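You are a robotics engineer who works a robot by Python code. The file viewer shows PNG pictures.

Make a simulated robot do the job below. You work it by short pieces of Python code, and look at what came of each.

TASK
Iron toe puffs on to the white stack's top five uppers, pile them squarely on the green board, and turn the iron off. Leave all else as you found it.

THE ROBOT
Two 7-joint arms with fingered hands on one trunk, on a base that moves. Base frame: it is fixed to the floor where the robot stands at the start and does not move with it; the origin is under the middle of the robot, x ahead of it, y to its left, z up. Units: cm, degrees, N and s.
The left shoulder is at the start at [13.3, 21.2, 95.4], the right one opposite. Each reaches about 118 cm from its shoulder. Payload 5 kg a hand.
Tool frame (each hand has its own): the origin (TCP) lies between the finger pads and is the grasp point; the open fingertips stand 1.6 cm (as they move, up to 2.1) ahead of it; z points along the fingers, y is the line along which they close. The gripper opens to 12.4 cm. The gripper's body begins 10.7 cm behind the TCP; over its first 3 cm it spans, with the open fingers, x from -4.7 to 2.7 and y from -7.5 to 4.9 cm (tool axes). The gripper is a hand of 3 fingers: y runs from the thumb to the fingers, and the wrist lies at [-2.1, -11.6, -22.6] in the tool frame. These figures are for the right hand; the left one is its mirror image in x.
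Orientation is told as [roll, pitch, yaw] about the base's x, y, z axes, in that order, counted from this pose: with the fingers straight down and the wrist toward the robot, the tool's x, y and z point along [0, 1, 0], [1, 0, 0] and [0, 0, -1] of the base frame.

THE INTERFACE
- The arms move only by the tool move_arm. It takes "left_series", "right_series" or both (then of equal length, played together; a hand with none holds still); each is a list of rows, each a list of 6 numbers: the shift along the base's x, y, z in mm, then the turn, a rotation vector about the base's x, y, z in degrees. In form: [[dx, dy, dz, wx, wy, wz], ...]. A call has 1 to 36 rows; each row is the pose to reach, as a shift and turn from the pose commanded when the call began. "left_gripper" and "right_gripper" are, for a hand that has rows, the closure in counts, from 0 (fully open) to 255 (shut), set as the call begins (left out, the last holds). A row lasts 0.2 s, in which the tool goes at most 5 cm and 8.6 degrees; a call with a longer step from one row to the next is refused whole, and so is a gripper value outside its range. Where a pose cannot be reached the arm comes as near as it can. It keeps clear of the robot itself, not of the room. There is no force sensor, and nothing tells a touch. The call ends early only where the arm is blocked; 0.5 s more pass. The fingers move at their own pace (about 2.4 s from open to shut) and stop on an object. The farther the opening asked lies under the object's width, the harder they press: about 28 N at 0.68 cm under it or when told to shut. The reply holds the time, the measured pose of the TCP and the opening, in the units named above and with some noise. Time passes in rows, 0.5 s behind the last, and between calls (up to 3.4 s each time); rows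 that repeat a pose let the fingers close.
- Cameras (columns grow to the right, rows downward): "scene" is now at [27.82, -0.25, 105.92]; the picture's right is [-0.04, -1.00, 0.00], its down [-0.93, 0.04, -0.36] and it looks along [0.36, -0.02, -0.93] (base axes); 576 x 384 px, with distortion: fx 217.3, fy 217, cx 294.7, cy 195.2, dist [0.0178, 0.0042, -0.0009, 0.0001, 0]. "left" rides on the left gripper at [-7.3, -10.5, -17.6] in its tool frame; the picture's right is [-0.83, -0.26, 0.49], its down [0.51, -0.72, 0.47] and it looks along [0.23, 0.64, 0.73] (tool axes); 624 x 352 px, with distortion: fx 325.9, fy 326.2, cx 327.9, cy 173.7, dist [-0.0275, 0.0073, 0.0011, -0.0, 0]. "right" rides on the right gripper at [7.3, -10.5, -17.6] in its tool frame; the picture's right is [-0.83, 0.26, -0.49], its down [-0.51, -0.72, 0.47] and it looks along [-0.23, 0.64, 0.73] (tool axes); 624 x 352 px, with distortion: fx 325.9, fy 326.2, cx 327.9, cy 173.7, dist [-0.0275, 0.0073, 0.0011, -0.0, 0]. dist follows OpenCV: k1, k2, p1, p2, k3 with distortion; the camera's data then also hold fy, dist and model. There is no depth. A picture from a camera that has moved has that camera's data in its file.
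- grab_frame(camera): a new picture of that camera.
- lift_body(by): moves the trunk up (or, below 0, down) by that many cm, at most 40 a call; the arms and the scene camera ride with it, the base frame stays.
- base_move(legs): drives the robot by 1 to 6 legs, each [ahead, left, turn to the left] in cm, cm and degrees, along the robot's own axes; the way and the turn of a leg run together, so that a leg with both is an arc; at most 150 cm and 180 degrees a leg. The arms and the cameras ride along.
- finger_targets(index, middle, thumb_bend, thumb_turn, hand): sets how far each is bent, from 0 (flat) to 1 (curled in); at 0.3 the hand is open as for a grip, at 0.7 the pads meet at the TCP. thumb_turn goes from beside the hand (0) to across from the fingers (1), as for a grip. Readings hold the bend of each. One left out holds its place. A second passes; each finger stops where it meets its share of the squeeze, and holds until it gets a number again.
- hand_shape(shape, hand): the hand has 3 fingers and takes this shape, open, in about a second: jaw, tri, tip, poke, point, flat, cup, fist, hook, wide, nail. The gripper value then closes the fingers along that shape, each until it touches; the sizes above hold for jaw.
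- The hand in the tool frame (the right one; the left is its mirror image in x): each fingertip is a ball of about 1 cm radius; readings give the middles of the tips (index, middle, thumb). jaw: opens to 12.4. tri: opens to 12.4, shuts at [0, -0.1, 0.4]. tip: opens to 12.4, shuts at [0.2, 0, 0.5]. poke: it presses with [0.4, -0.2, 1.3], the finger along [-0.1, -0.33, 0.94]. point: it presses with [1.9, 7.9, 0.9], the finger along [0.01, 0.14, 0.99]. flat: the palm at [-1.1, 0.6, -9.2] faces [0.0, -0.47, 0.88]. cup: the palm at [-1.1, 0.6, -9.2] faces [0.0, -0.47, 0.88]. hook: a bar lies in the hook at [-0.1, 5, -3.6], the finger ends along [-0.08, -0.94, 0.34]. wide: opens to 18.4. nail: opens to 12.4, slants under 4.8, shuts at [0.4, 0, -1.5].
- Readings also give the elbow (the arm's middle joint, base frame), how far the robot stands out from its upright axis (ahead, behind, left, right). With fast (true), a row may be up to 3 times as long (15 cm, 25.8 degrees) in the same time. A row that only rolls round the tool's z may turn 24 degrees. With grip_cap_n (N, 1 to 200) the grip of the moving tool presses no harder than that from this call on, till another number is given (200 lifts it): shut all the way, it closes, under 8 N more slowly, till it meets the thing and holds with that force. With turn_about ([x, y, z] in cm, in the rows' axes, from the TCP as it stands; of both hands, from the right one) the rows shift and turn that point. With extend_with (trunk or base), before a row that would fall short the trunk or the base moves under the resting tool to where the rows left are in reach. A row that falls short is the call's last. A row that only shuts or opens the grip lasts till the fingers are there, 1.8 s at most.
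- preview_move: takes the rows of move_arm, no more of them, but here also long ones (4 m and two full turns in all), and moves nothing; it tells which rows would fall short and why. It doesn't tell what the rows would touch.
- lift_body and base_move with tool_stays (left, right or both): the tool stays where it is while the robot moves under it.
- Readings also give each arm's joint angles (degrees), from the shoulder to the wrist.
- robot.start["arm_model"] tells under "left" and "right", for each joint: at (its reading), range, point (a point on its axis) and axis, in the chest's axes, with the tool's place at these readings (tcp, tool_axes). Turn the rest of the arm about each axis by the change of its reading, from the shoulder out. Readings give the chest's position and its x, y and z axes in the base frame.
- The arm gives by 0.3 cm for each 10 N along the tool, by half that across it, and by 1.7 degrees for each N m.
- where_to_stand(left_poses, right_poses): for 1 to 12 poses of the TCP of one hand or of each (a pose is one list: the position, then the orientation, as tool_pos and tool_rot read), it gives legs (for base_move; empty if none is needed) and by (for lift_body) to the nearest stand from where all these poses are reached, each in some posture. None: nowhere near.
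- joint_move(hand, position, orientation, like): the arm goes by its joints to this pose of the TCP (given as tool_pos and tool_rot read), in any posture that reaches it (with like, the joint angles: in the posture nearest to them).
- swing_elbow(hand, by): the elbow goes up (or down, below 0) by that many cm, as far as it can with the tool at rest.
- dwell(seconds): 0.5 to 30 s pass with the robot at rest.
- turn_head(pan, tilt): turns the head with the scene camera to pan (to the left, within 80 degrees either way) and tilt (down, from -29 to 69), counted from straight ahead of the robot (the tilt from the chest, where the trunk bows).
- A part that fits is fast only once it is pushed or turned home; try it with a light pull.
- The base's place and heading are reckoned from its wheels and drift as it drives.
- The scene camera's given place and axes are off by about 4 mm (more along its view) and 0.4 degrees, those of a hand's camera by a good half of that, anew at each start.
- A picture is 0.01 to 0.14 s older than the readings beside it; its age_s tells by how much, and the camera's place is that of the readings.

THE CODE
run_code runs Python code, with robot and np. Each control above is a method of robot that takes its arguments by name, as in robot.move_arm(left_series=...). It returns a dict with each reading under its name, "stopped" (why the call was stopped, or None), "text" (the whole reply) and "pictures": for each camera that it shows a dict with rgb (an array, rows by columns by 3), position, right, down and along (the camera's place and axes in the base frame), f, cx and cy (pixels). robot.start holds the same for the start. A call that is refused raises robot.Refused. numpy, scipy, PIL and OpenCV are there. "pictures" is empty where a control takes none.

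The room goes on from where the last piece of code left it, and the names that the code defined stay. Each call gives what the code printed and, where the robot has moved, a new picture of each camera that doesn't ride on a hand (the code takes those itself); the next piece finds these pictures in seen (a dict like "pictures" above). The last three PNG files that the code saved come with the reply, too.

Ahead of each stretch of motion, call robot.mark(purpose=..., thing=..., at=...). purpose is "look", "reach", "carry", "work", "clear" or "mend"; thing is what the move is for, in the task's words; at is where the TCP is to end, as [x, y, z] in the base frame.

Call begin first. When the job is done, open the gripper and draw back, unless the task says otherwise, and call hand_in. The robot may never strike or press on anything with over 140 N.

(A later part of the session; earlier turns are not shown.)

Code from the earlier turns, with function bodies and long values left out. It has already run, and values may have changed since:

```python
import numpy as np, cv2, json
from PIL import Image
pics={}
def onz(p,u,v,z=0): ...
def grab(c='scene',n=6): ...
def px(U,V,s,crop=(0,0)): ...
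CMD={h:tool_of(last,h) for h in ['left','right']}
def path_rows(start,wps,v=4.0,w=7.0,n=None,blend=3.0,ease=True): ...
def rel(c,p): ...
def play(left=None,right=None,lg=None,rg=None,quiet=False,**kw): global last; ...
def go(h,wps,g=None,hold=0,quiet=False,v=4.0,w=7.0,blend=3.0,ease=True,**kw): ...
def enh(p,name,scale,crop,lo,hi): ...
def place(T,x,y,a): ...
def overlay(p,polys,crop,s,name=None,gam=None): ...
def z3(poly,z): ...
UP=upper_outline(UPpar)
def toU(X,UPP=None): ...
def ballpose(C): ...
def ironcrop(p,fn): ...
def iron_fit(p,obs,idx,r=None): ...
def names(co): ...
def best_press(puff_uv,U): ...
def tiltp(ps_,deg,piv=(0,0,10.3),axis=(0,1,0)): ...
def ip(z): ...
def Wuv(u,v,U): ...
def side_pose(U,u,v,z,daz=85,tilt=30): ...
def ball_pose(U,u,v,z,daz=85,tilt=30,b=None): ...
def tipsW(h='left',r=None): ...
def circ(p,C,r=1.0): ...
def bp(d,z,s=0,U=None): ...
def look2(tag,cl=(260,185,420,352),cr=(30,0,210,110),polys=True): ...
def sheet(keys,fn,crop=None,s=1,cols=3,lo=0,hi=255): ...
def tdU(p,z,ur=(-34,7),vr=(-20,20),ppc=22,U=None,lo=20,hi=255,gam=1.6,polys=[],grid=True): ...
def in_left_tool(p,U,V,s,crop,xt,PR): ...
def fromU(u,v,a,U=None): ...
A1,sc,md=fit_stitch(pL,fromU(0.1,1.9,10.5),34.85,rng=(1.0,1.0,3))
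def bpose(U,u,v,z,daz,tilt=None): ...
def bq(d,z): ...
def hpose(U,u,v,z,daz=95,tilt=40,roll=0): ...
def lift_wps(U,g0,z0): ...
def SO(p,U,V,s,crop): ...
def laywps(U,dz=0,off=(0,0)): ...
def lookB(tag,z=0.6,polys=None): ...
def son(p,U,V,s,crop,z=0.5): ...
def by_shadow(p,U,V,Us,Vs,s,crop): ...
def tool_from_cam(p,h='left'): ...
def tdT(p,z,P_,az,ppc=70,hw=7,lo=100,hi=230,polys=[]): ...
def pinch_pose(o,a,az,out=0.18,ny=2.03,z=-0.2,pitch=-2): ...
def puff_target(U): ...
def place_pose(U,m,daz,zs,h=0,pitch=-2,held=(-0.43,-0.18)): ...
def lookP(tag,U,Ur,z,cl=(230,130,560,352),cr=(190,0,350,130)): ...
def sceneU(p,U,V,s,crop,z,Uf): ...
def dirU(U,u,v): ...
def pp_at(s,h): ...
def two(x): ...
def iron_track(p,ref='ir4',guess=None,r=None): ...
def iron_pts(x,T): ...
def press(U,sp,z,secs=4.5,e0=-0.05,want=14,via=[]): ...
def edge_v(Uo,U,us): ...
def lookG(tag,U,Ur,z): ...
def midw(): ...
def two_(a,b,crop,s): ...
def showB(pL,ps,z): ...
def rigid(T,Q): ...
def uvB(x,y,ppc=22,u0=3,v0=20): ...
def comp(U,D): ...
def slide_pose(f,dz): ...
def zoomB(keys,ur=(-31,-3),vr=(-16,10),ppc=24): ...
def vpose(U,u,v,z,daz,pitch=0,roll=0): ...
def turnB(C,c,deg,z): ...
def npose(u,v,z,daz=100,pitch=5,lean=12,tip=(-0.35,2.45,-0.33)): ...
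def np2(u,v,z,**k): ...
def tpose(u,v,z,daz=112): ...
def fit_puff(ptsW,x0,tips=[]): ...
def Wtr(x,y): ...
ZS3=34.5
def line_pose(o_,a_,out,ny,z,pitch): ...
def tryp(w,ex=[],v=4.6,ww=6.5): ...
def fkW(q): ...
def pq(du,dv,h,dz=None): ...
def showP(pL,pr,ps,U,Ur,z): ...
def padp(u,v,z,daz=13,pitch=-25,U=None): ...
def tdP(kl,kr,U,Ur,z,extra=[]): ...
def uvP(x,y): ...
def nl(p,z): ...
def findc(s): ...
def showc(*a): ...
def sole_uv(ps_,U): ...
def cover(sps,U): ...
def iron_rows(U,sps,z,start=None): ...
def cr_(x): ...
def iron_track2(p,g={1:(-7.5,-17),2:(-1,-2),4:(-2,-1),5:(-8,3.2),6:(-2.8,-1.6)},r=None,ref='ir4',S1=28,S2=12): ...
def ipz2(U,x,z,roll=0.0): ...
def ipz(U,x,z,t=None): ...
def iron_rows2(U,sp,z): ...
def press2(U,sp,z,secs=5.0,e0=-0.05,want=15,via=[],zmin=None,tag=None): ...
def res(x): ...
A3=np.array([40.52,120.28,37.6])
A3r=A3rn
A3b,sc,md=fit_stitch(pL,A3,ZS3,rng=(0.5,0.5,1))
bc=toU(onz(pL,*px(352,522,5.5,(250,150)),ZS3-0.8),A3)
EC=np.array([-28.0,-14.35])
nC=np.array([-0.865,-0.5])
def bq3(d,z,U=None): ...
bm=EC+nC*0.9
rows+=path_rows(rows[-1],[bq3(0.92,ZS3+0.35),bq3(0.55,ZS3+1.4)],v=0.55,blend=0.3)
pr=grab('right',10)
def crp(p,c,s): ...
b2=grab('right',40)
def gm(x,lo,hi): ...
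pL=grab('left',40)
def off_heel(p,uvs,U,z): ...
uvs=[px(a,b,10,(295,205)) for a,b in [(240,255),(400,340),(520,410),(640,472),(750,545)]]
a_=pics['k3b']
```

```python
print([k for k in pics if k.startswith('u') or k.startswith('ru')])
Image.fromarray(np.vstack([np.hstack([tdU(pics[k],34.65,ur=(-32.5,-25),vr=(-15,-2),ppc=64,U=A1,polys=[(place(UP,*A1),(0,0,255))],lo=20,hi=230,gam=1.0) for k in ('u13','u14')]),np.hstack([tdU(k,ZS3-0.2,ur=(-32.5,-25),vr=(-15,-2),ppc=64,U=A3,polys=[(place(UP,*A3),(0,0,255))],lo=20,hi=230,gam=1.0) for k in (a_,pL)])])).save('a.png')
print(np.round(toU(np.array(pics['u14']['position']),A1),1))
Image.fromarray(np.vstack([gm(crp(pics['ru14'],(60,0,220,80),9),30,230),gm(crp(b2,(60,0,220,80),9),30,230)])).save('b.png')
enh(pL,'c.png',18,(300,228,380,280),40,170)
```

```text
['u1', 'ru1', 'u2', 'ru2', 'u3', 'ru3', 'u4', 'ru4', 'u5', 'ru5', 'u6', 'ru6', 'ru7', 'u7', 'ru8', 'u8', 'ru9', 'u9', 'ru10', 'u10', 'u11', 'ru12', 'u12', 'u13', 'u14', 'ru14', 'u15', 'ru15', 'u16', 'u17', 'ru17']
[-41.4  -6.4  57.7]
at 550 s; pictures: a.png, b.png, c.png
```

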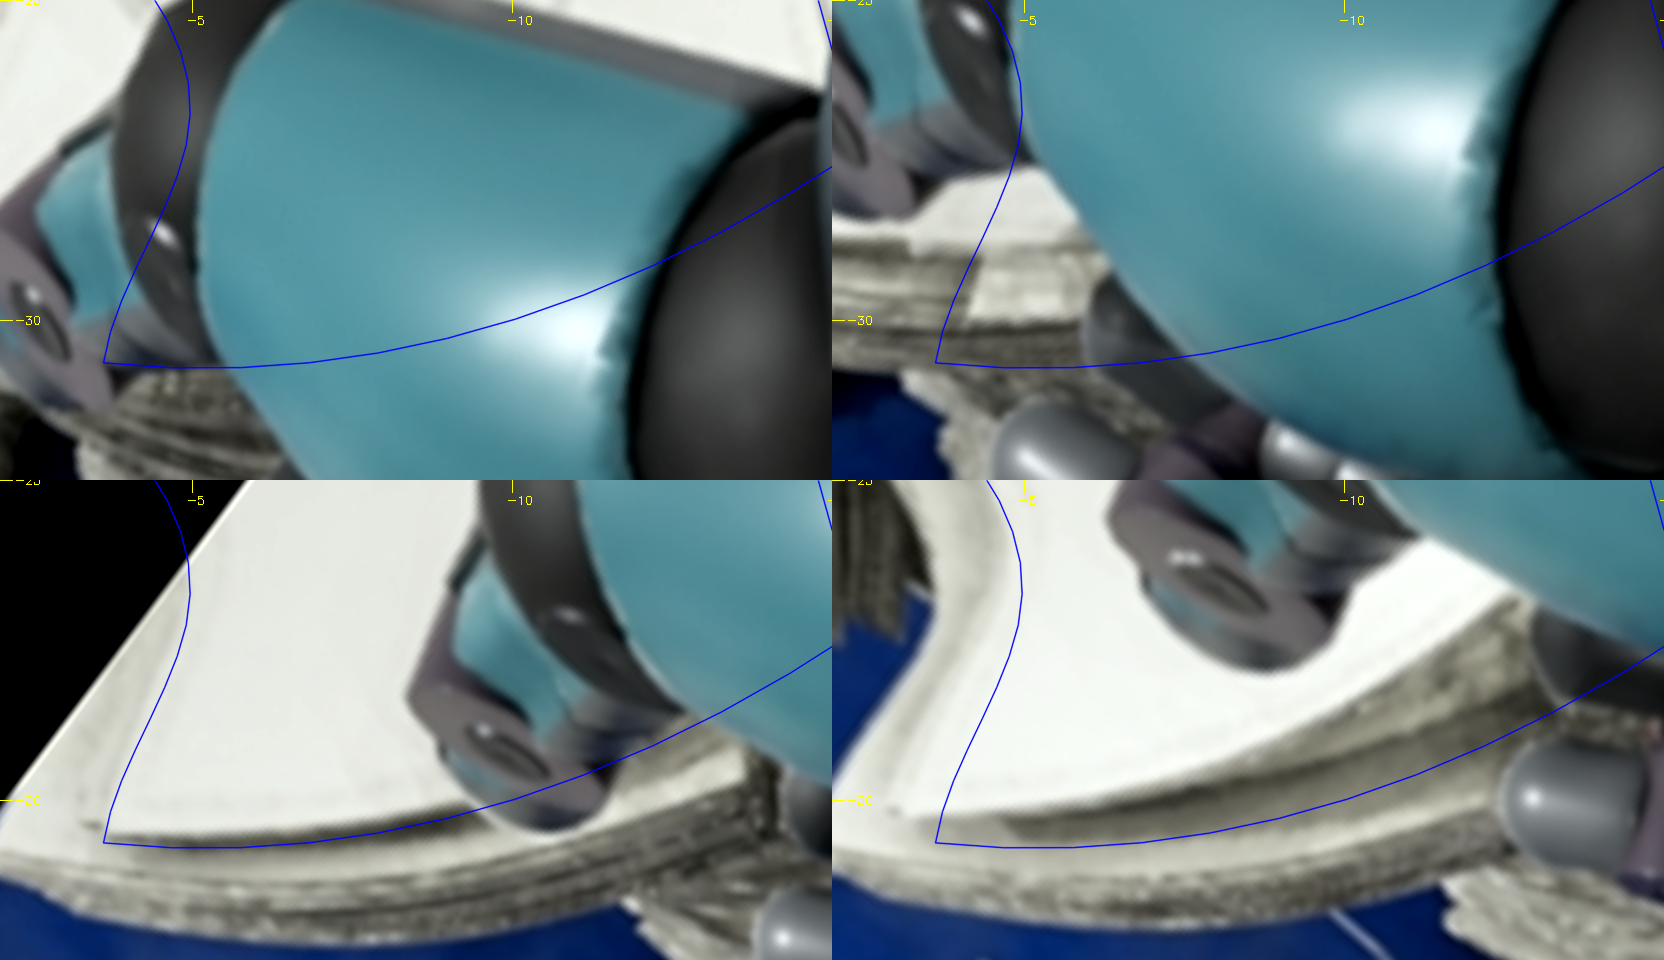

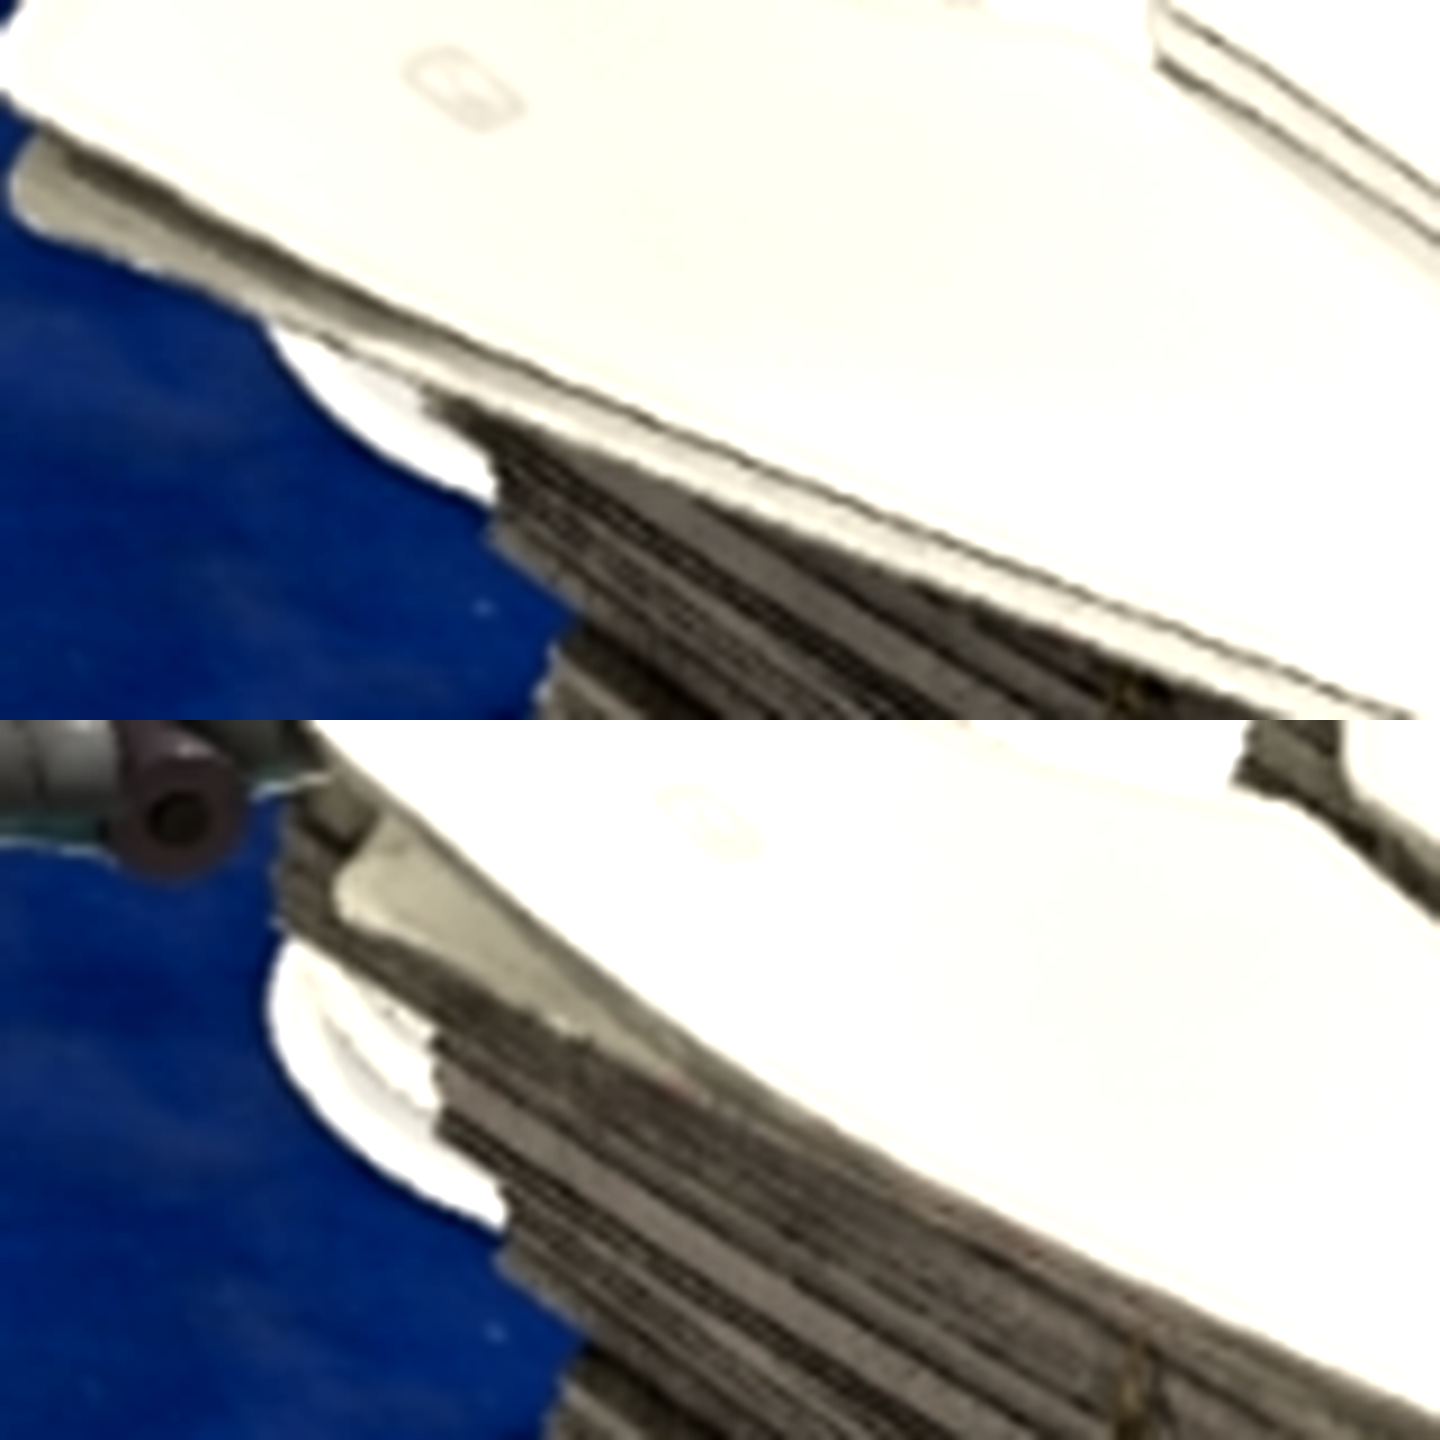

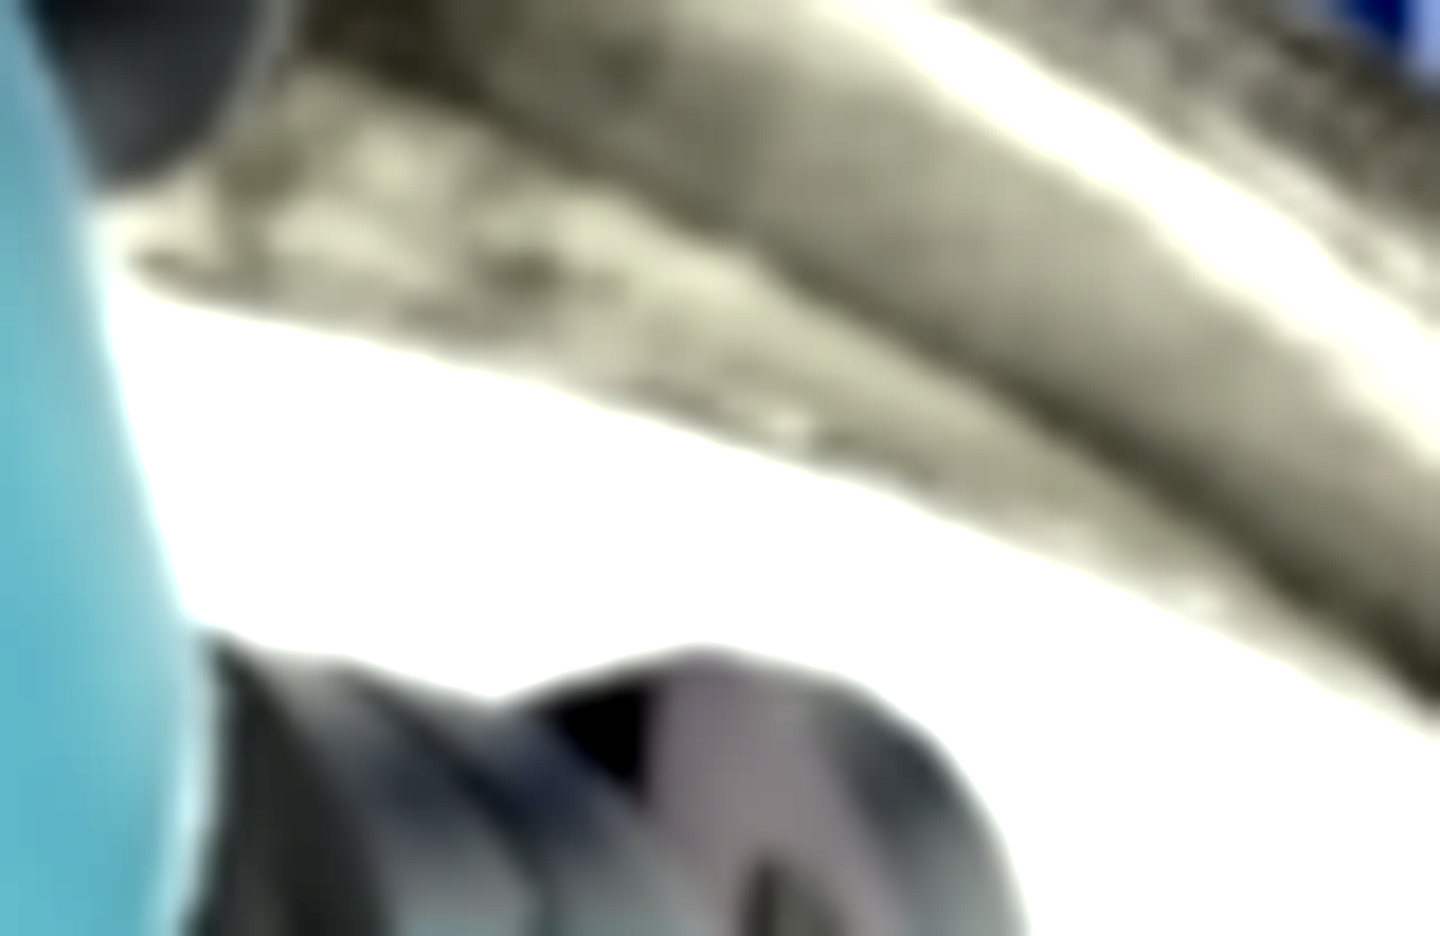

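```python
zs=ZS3+1.8
w2=[bpose(A3,-27.6,-14.0,zs-0.1,81),bpose(A3,-25.3,-12.9,zs,84),bpose(A3,-21.6,-11.4,zs,88),bpose(A3,-14.9,-8.85,zs,92),bpose(A3,-6.8,-5.5,zs-0.05,95)]
rows=path_rows(CMD['left'],w2[:2],v=0.9,blend=0.5)[:-1]; rows+=path_rows(rows[-1],w2[1:],v=1.7,blend=1)
t=robot.preview_move(left_series=[rel(CMD['left'],p) for p in rows])['text']; print(len(rows),t[:200]); assert t.startswith('every')
play(left=rows)
print(np.round([toU(t,A3) for t in tipsW()],2))
lookG('3',A3,A3r,ZS3)
```

```text
19 every row is in reach
left fingertips at the last pose, as now bent (base frame): [[36.7, 110.4, 36.2], [38.5, 111.9, 36.2], [35.2, 113.2, 40.1]]
left [36.69, 111.84, 38.3] [-0.5, 50.0, -47.8] w 3.17 q [120.6, -16.3, -90.9, 38.8, 64.0, -83.4, -74.6] cmd-err [ 0.18  0.14 -0.14]
right [66.02, 98.98, 51.1] [0.1, 0.0, 135.0] w 0.86 q [-48.0, 104.3, 85.1, 86.7, 117.3, -52.5, -50.3] cmd-err [ 0.02 -0.02  0.1 ]
t 553.9 base [8.23, 22.49, 85.6] chest [9.42, 37.55, 84.92] stopped None
[[-8.92 -5.67 36.08]
 [-6.54 -5.49 36.15]
 [-8.31 -2.51 40.15]]
at 554 s; pictures: scene, b.png, a.png
```

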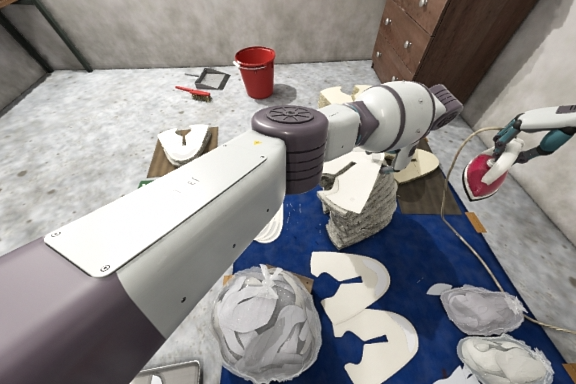

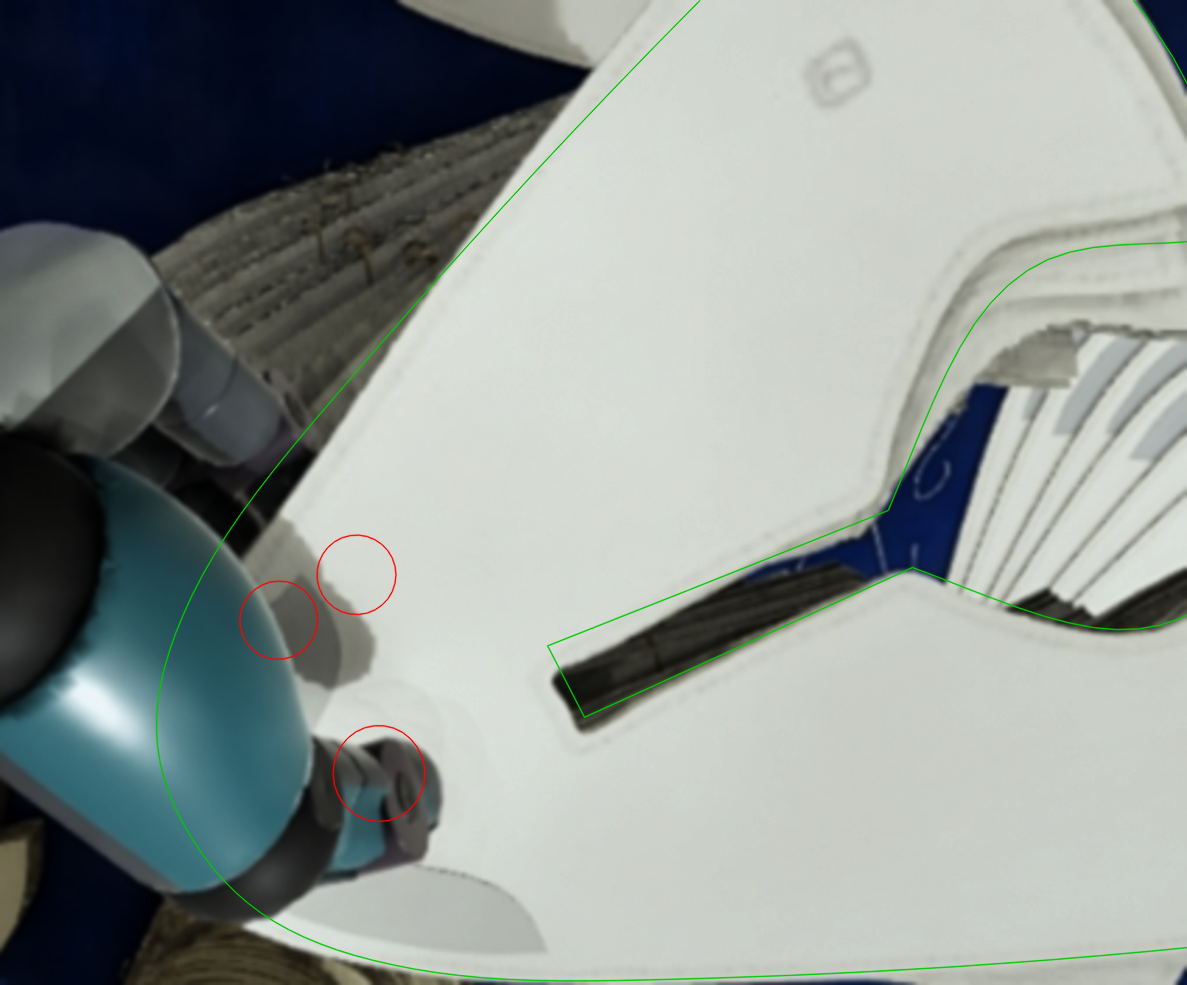

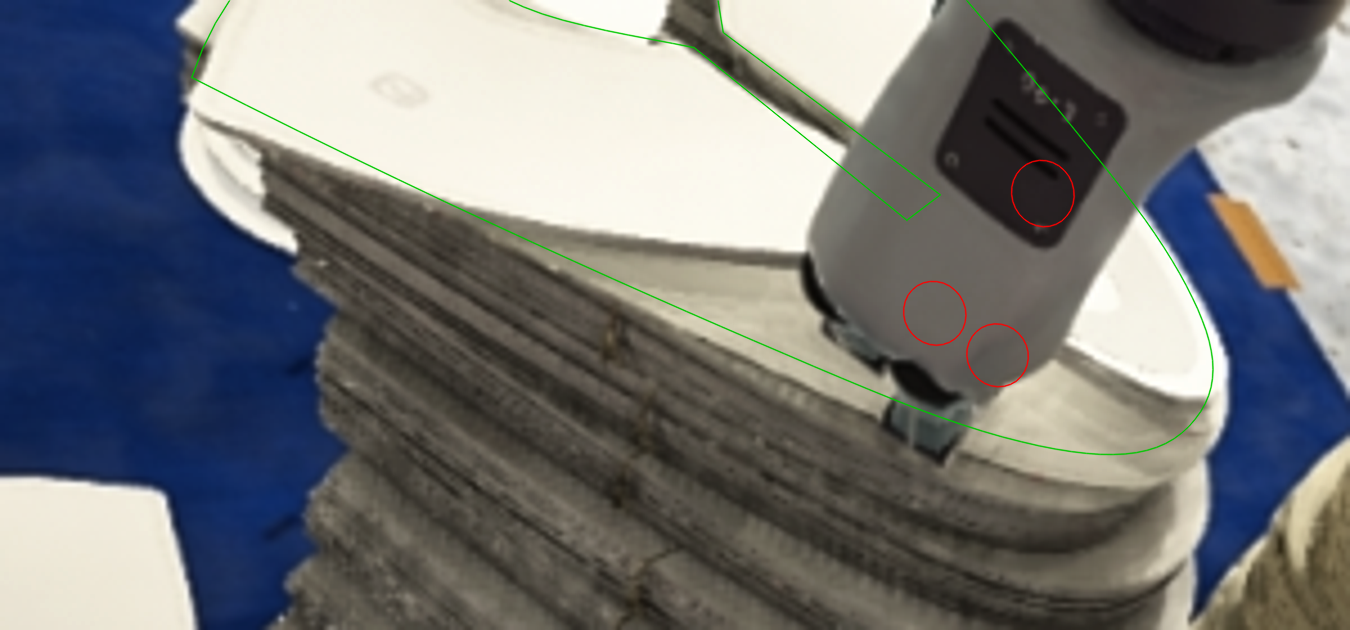

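```python
b3=grab('right',40); pics['rg3']=b3
Image.fromarray(np.vstack([np.hstack([gm(crp(pics[k],(150,35,250,95),8),30,230),gm(crp(pics[k],(265,55,335,115),8),30,250)]) for k in ('rg2','rg3','rk3b')])).save('a.png')
pL=grab('left',20); pics['g3']=pL
Image.fromarray(np.hstack([gm(crp(pics[k],(490,40,624,220),6),90,230) for k in ('g2','g3')])).save('b.png')
```

```text
at 554 s; pictures: a.png, b.png
```

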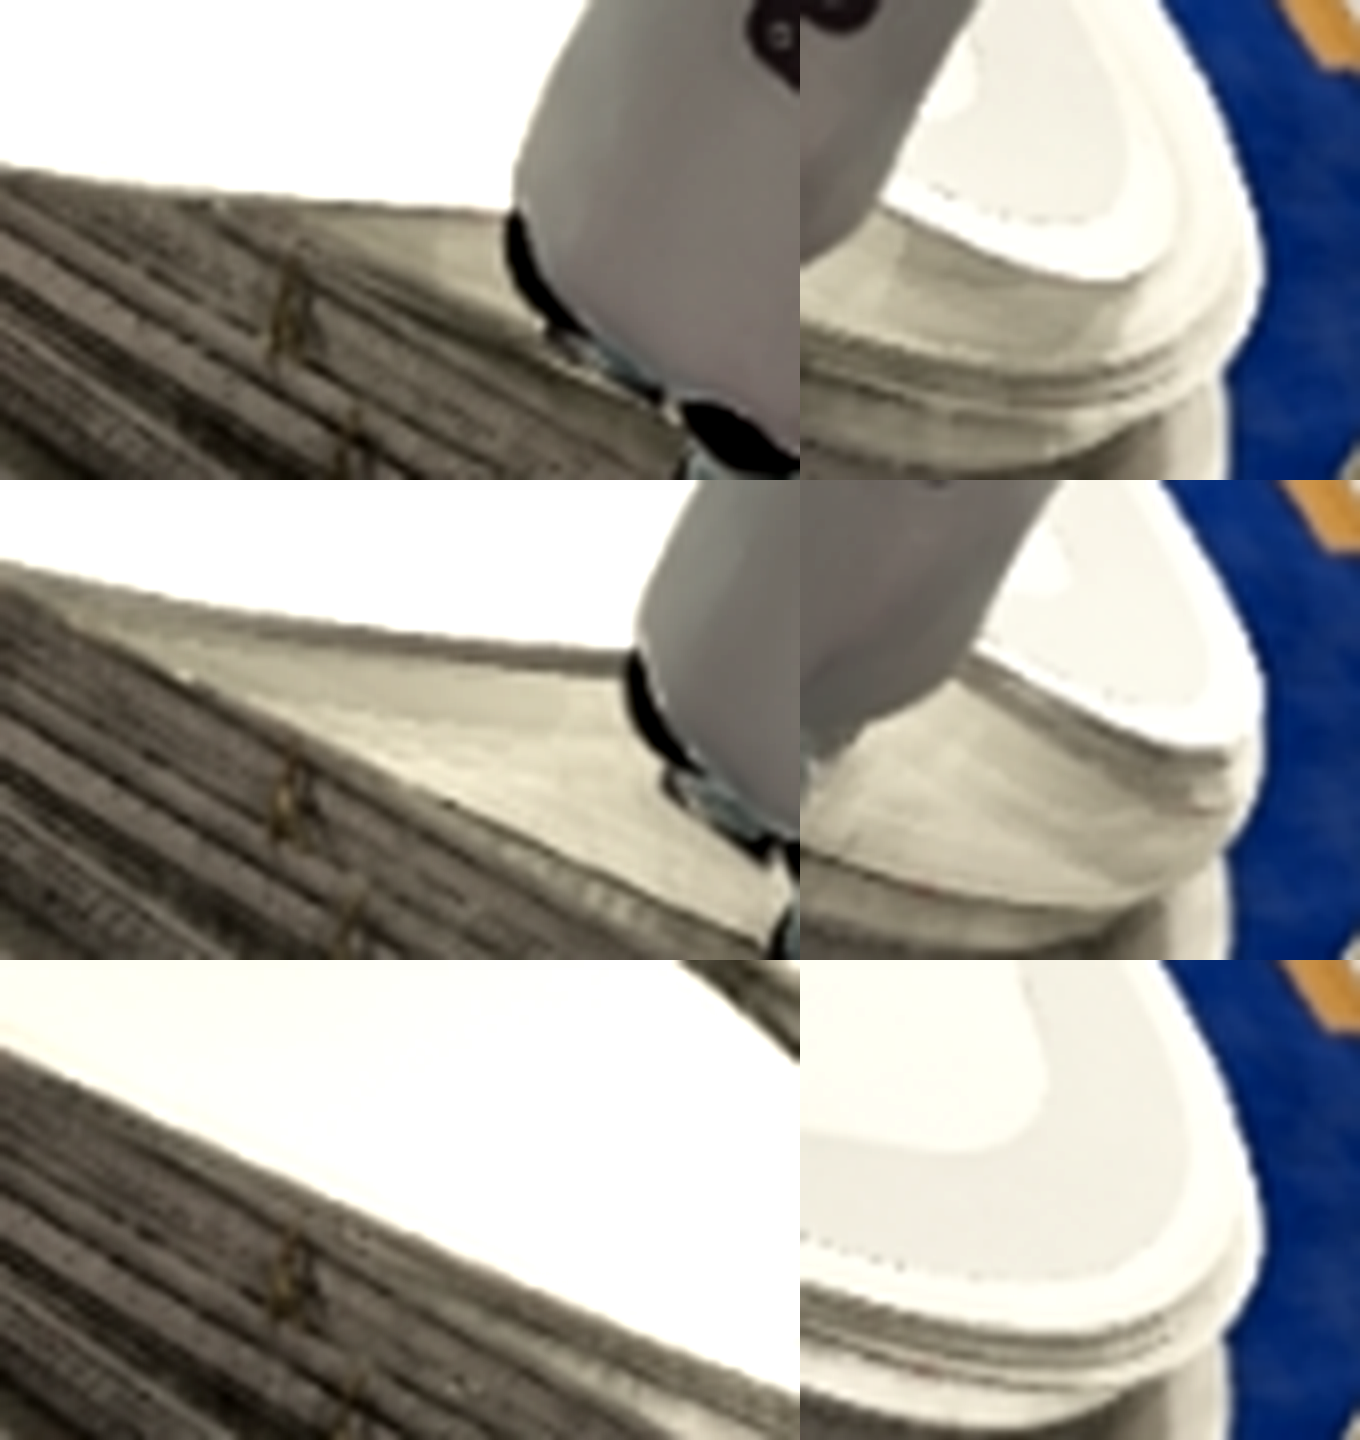

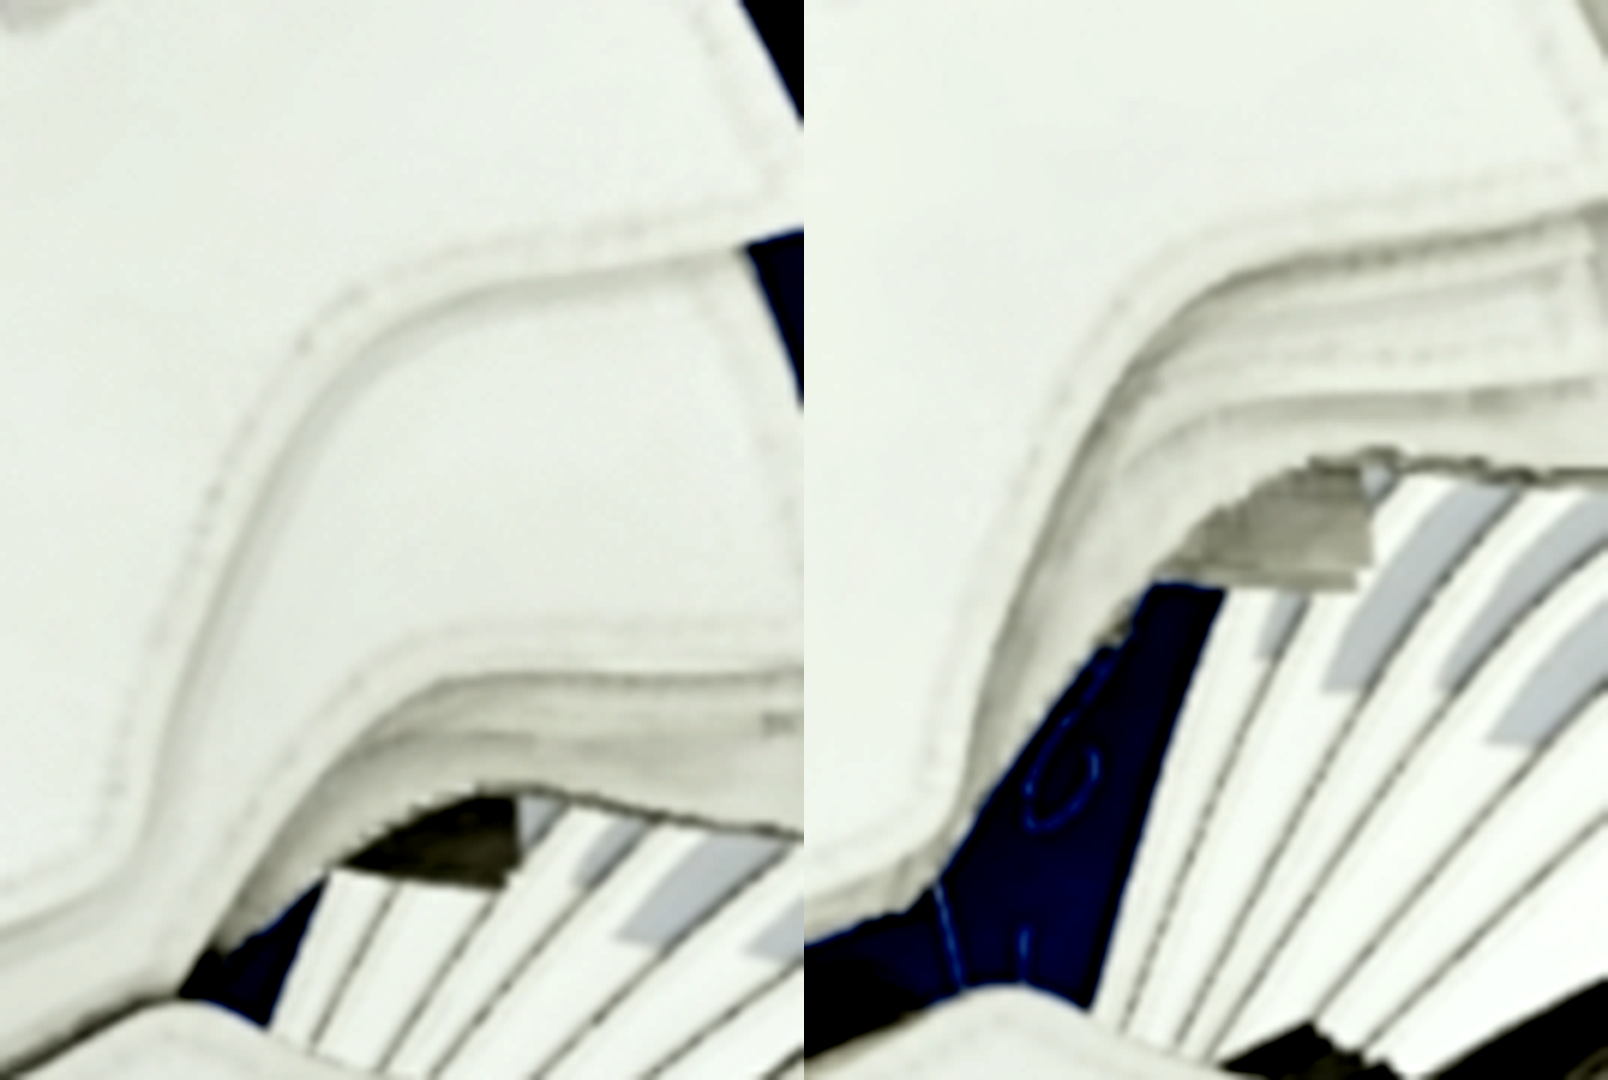

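```python
w2=[bpose(A3,-14.9,-8.85,zs,92),bpose(A3,-21.6,-11.4,zs,88),bpose(A3,-25.0,-12.9,zs,84),bpose(A3,-26.2,-13.5,zs,82)]
rows=path_rows(CMD['left'],w2,v=1.7,blend=1)
t=robot.preview_move(left_series=[rel(CMD['left'],p) for p in rows])['text']; print(len(rows),t[:200]); assert t.startswith('every')
robot.mark(purpose='mend',thing='upper 3 (part it from the two under it)',at=[float(v) for v in np.round(rows[-1][0],1)])
play(left=rows)
def lookC(tag,U=None,Ur=None,z=None):
    U=A3 if U is None else U; Ur=A3r if Ur is None else Ur; z=ZS3 if z is None else z
    print(np.round([toU(t,U) for t in tipsW()],2))
    pL=grab('left',12); pics['k'+tag]=pL; pr=grab('right',30); pics['rk'+tag]=pr
    overlay(pL,[(circ(pL,t),(255,0,0)) for t in tipsW()]+[(z3(place(UP,*U),z),(0,200,0))],(250,150,470,352),5.0,'b.png',gam=1.0)
    Image.fromarray(gm(crp(pr,(70,0,200,70),11),30,230)).save('a.png')
lookC('3e')
```

```text
14 every row is in reach
left fingertips at the last pose, as now bent (base frame): [[26.0, 92.6, 36.1], [28.0, 93.7, 36.3], [25.1, 95.7, 40.2]]
left [26.2, 93.97, 38.38] [0.1, 49.8, -60.3] w 3.17 q [119.1, 8.0, -95.6, 95.0, 60.2, -90.8, -56.3] cmd-err [ 0.14 -0.   -0.11]
right [66.04, 98.97, 51.09] [0.1, 0.0, 135.0] w 0.82 q [-48.0, 104.3, 85.1, 86.7, 117.3, -52.6, -50.3] cmd-err [ 0.04 -0.03  0.09]
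t 557.0 base [8.23, 22.49, 85.6] chest [9.43, 37.62, 84.82] stopped None
[[-28.4  -13.24  36.16]
 [-26.04 -13.59  36.24]
 [-27.12 -10.28  40.22]]
at 557 s; pictures: scene, b.png, a.png
```

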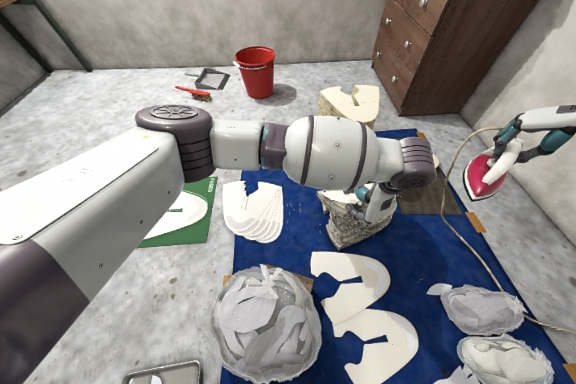

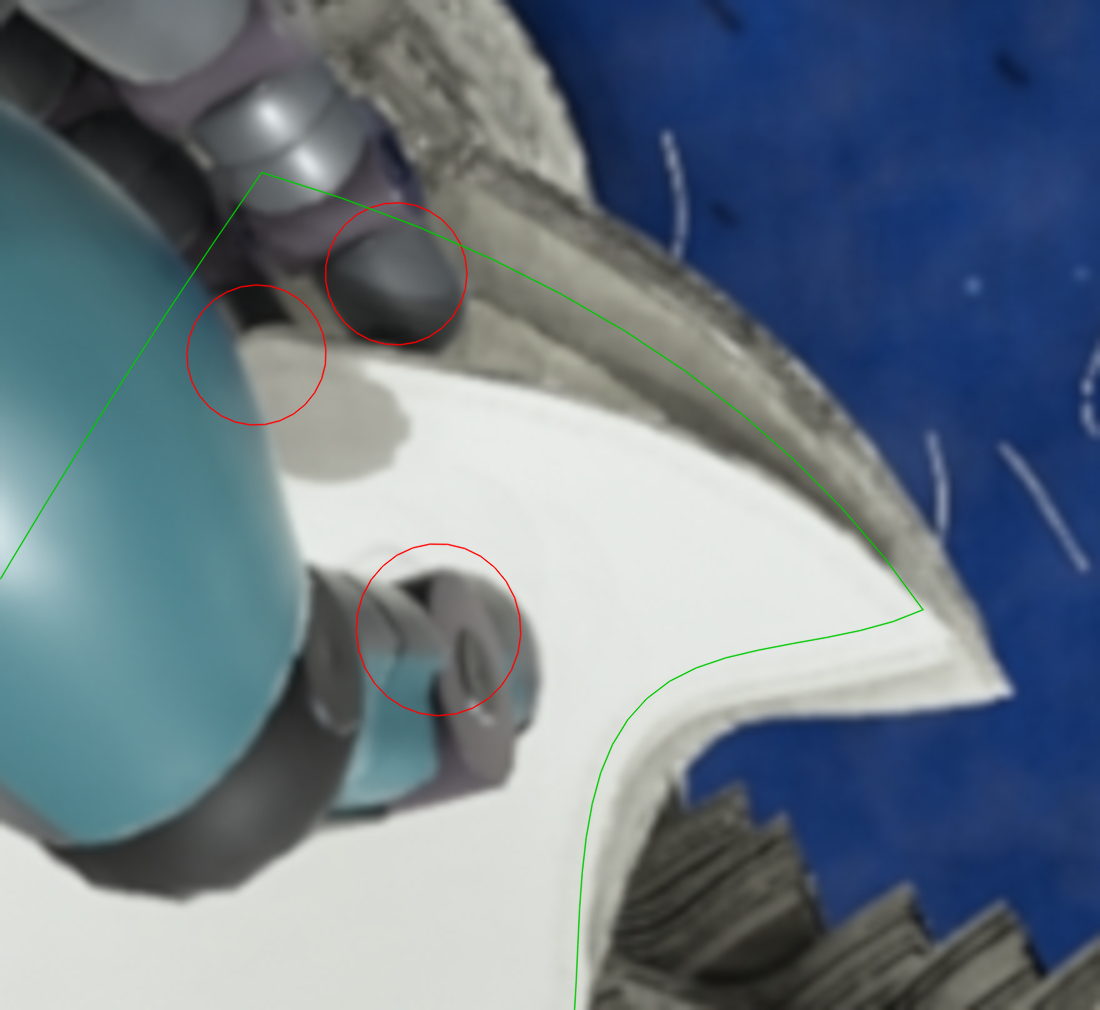

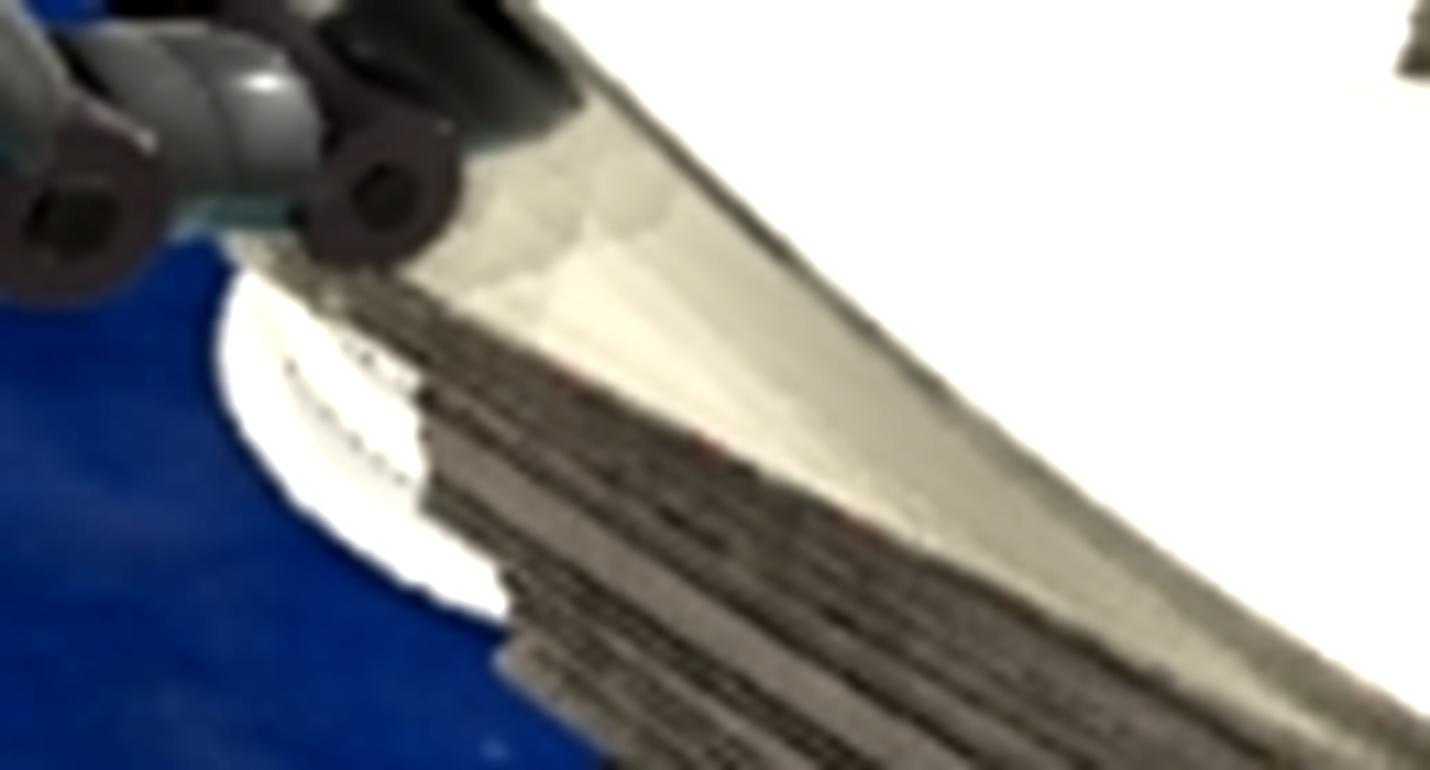

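```python
pL=pics['k3e']
for a,b in [(250,327),(285,325),(330,345),(370,357),(450,372),(550,395)]:
    print(np.round([toU(onz(pL,*px(a,b,5,(250,150)),z_),A3) for z_ in (37.7,37.2,36.6)],2).tolist())
enh(pL,'c.png',16,(285,195,365,250),20,220)
```

```text
[[-26.87, -14.2, 37.7], [-26.65, -14.12, 37.2], [-26.4, -14.02, 36.6]]
[[-27.26, -13.92, 37.7], [-27.06, -13.83, 37.2], [-26.81, -13.73, 36.6]]
[[-27.55, -13.33, 37.7], [-27.35, -13.23, 37.2], [-27.12, -13.1, 36.6]]
[[-27.86, -12.87, 37.7], [-27.67, -12.75, 37.2], [-27.44, -12.62, 36.6]]
[[-28.56, -12.04, 37.7], [-28.39, -11.91, 37.2], [-28.18, -11.74, 36.6]]
[[-29.39, -10.97, 37.7], [-29.24, -10.81, 37.2], [-29.06, -10.61, 36.6]]
at 557 s; pictures: c.png
```

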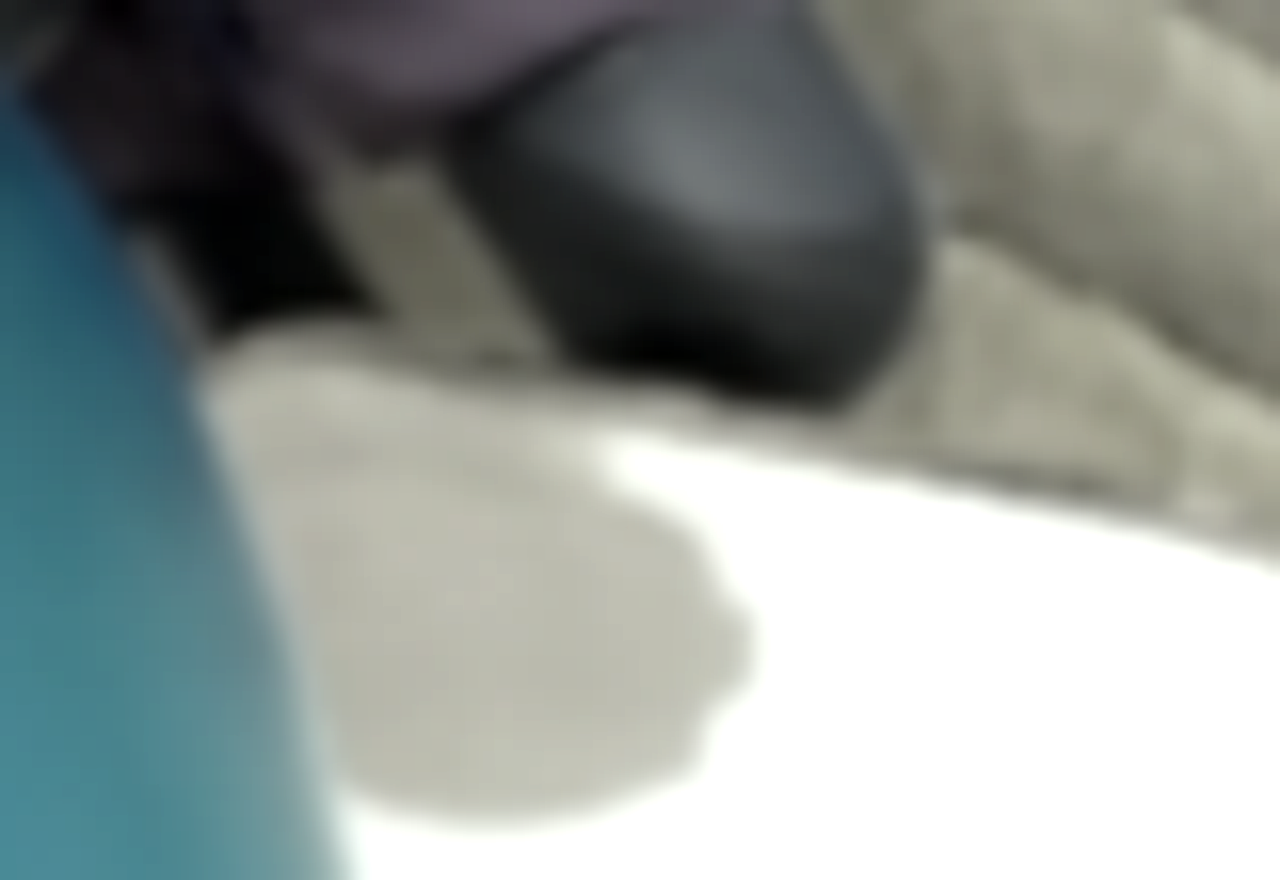

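```python
BP=np.array([-27.7,-13.9])
go('left',[bpose(A3,*BP,zs,80)],v=0.6,quiet=True)
lookC('3f')
```

```text
[[-29.87 -13.13  36.12]
 [-27.52 -13.57  36.21]
 [-28.48 -10.24  40.2 ]]
at 558 s; pictures: scene, b.png, a.png
```

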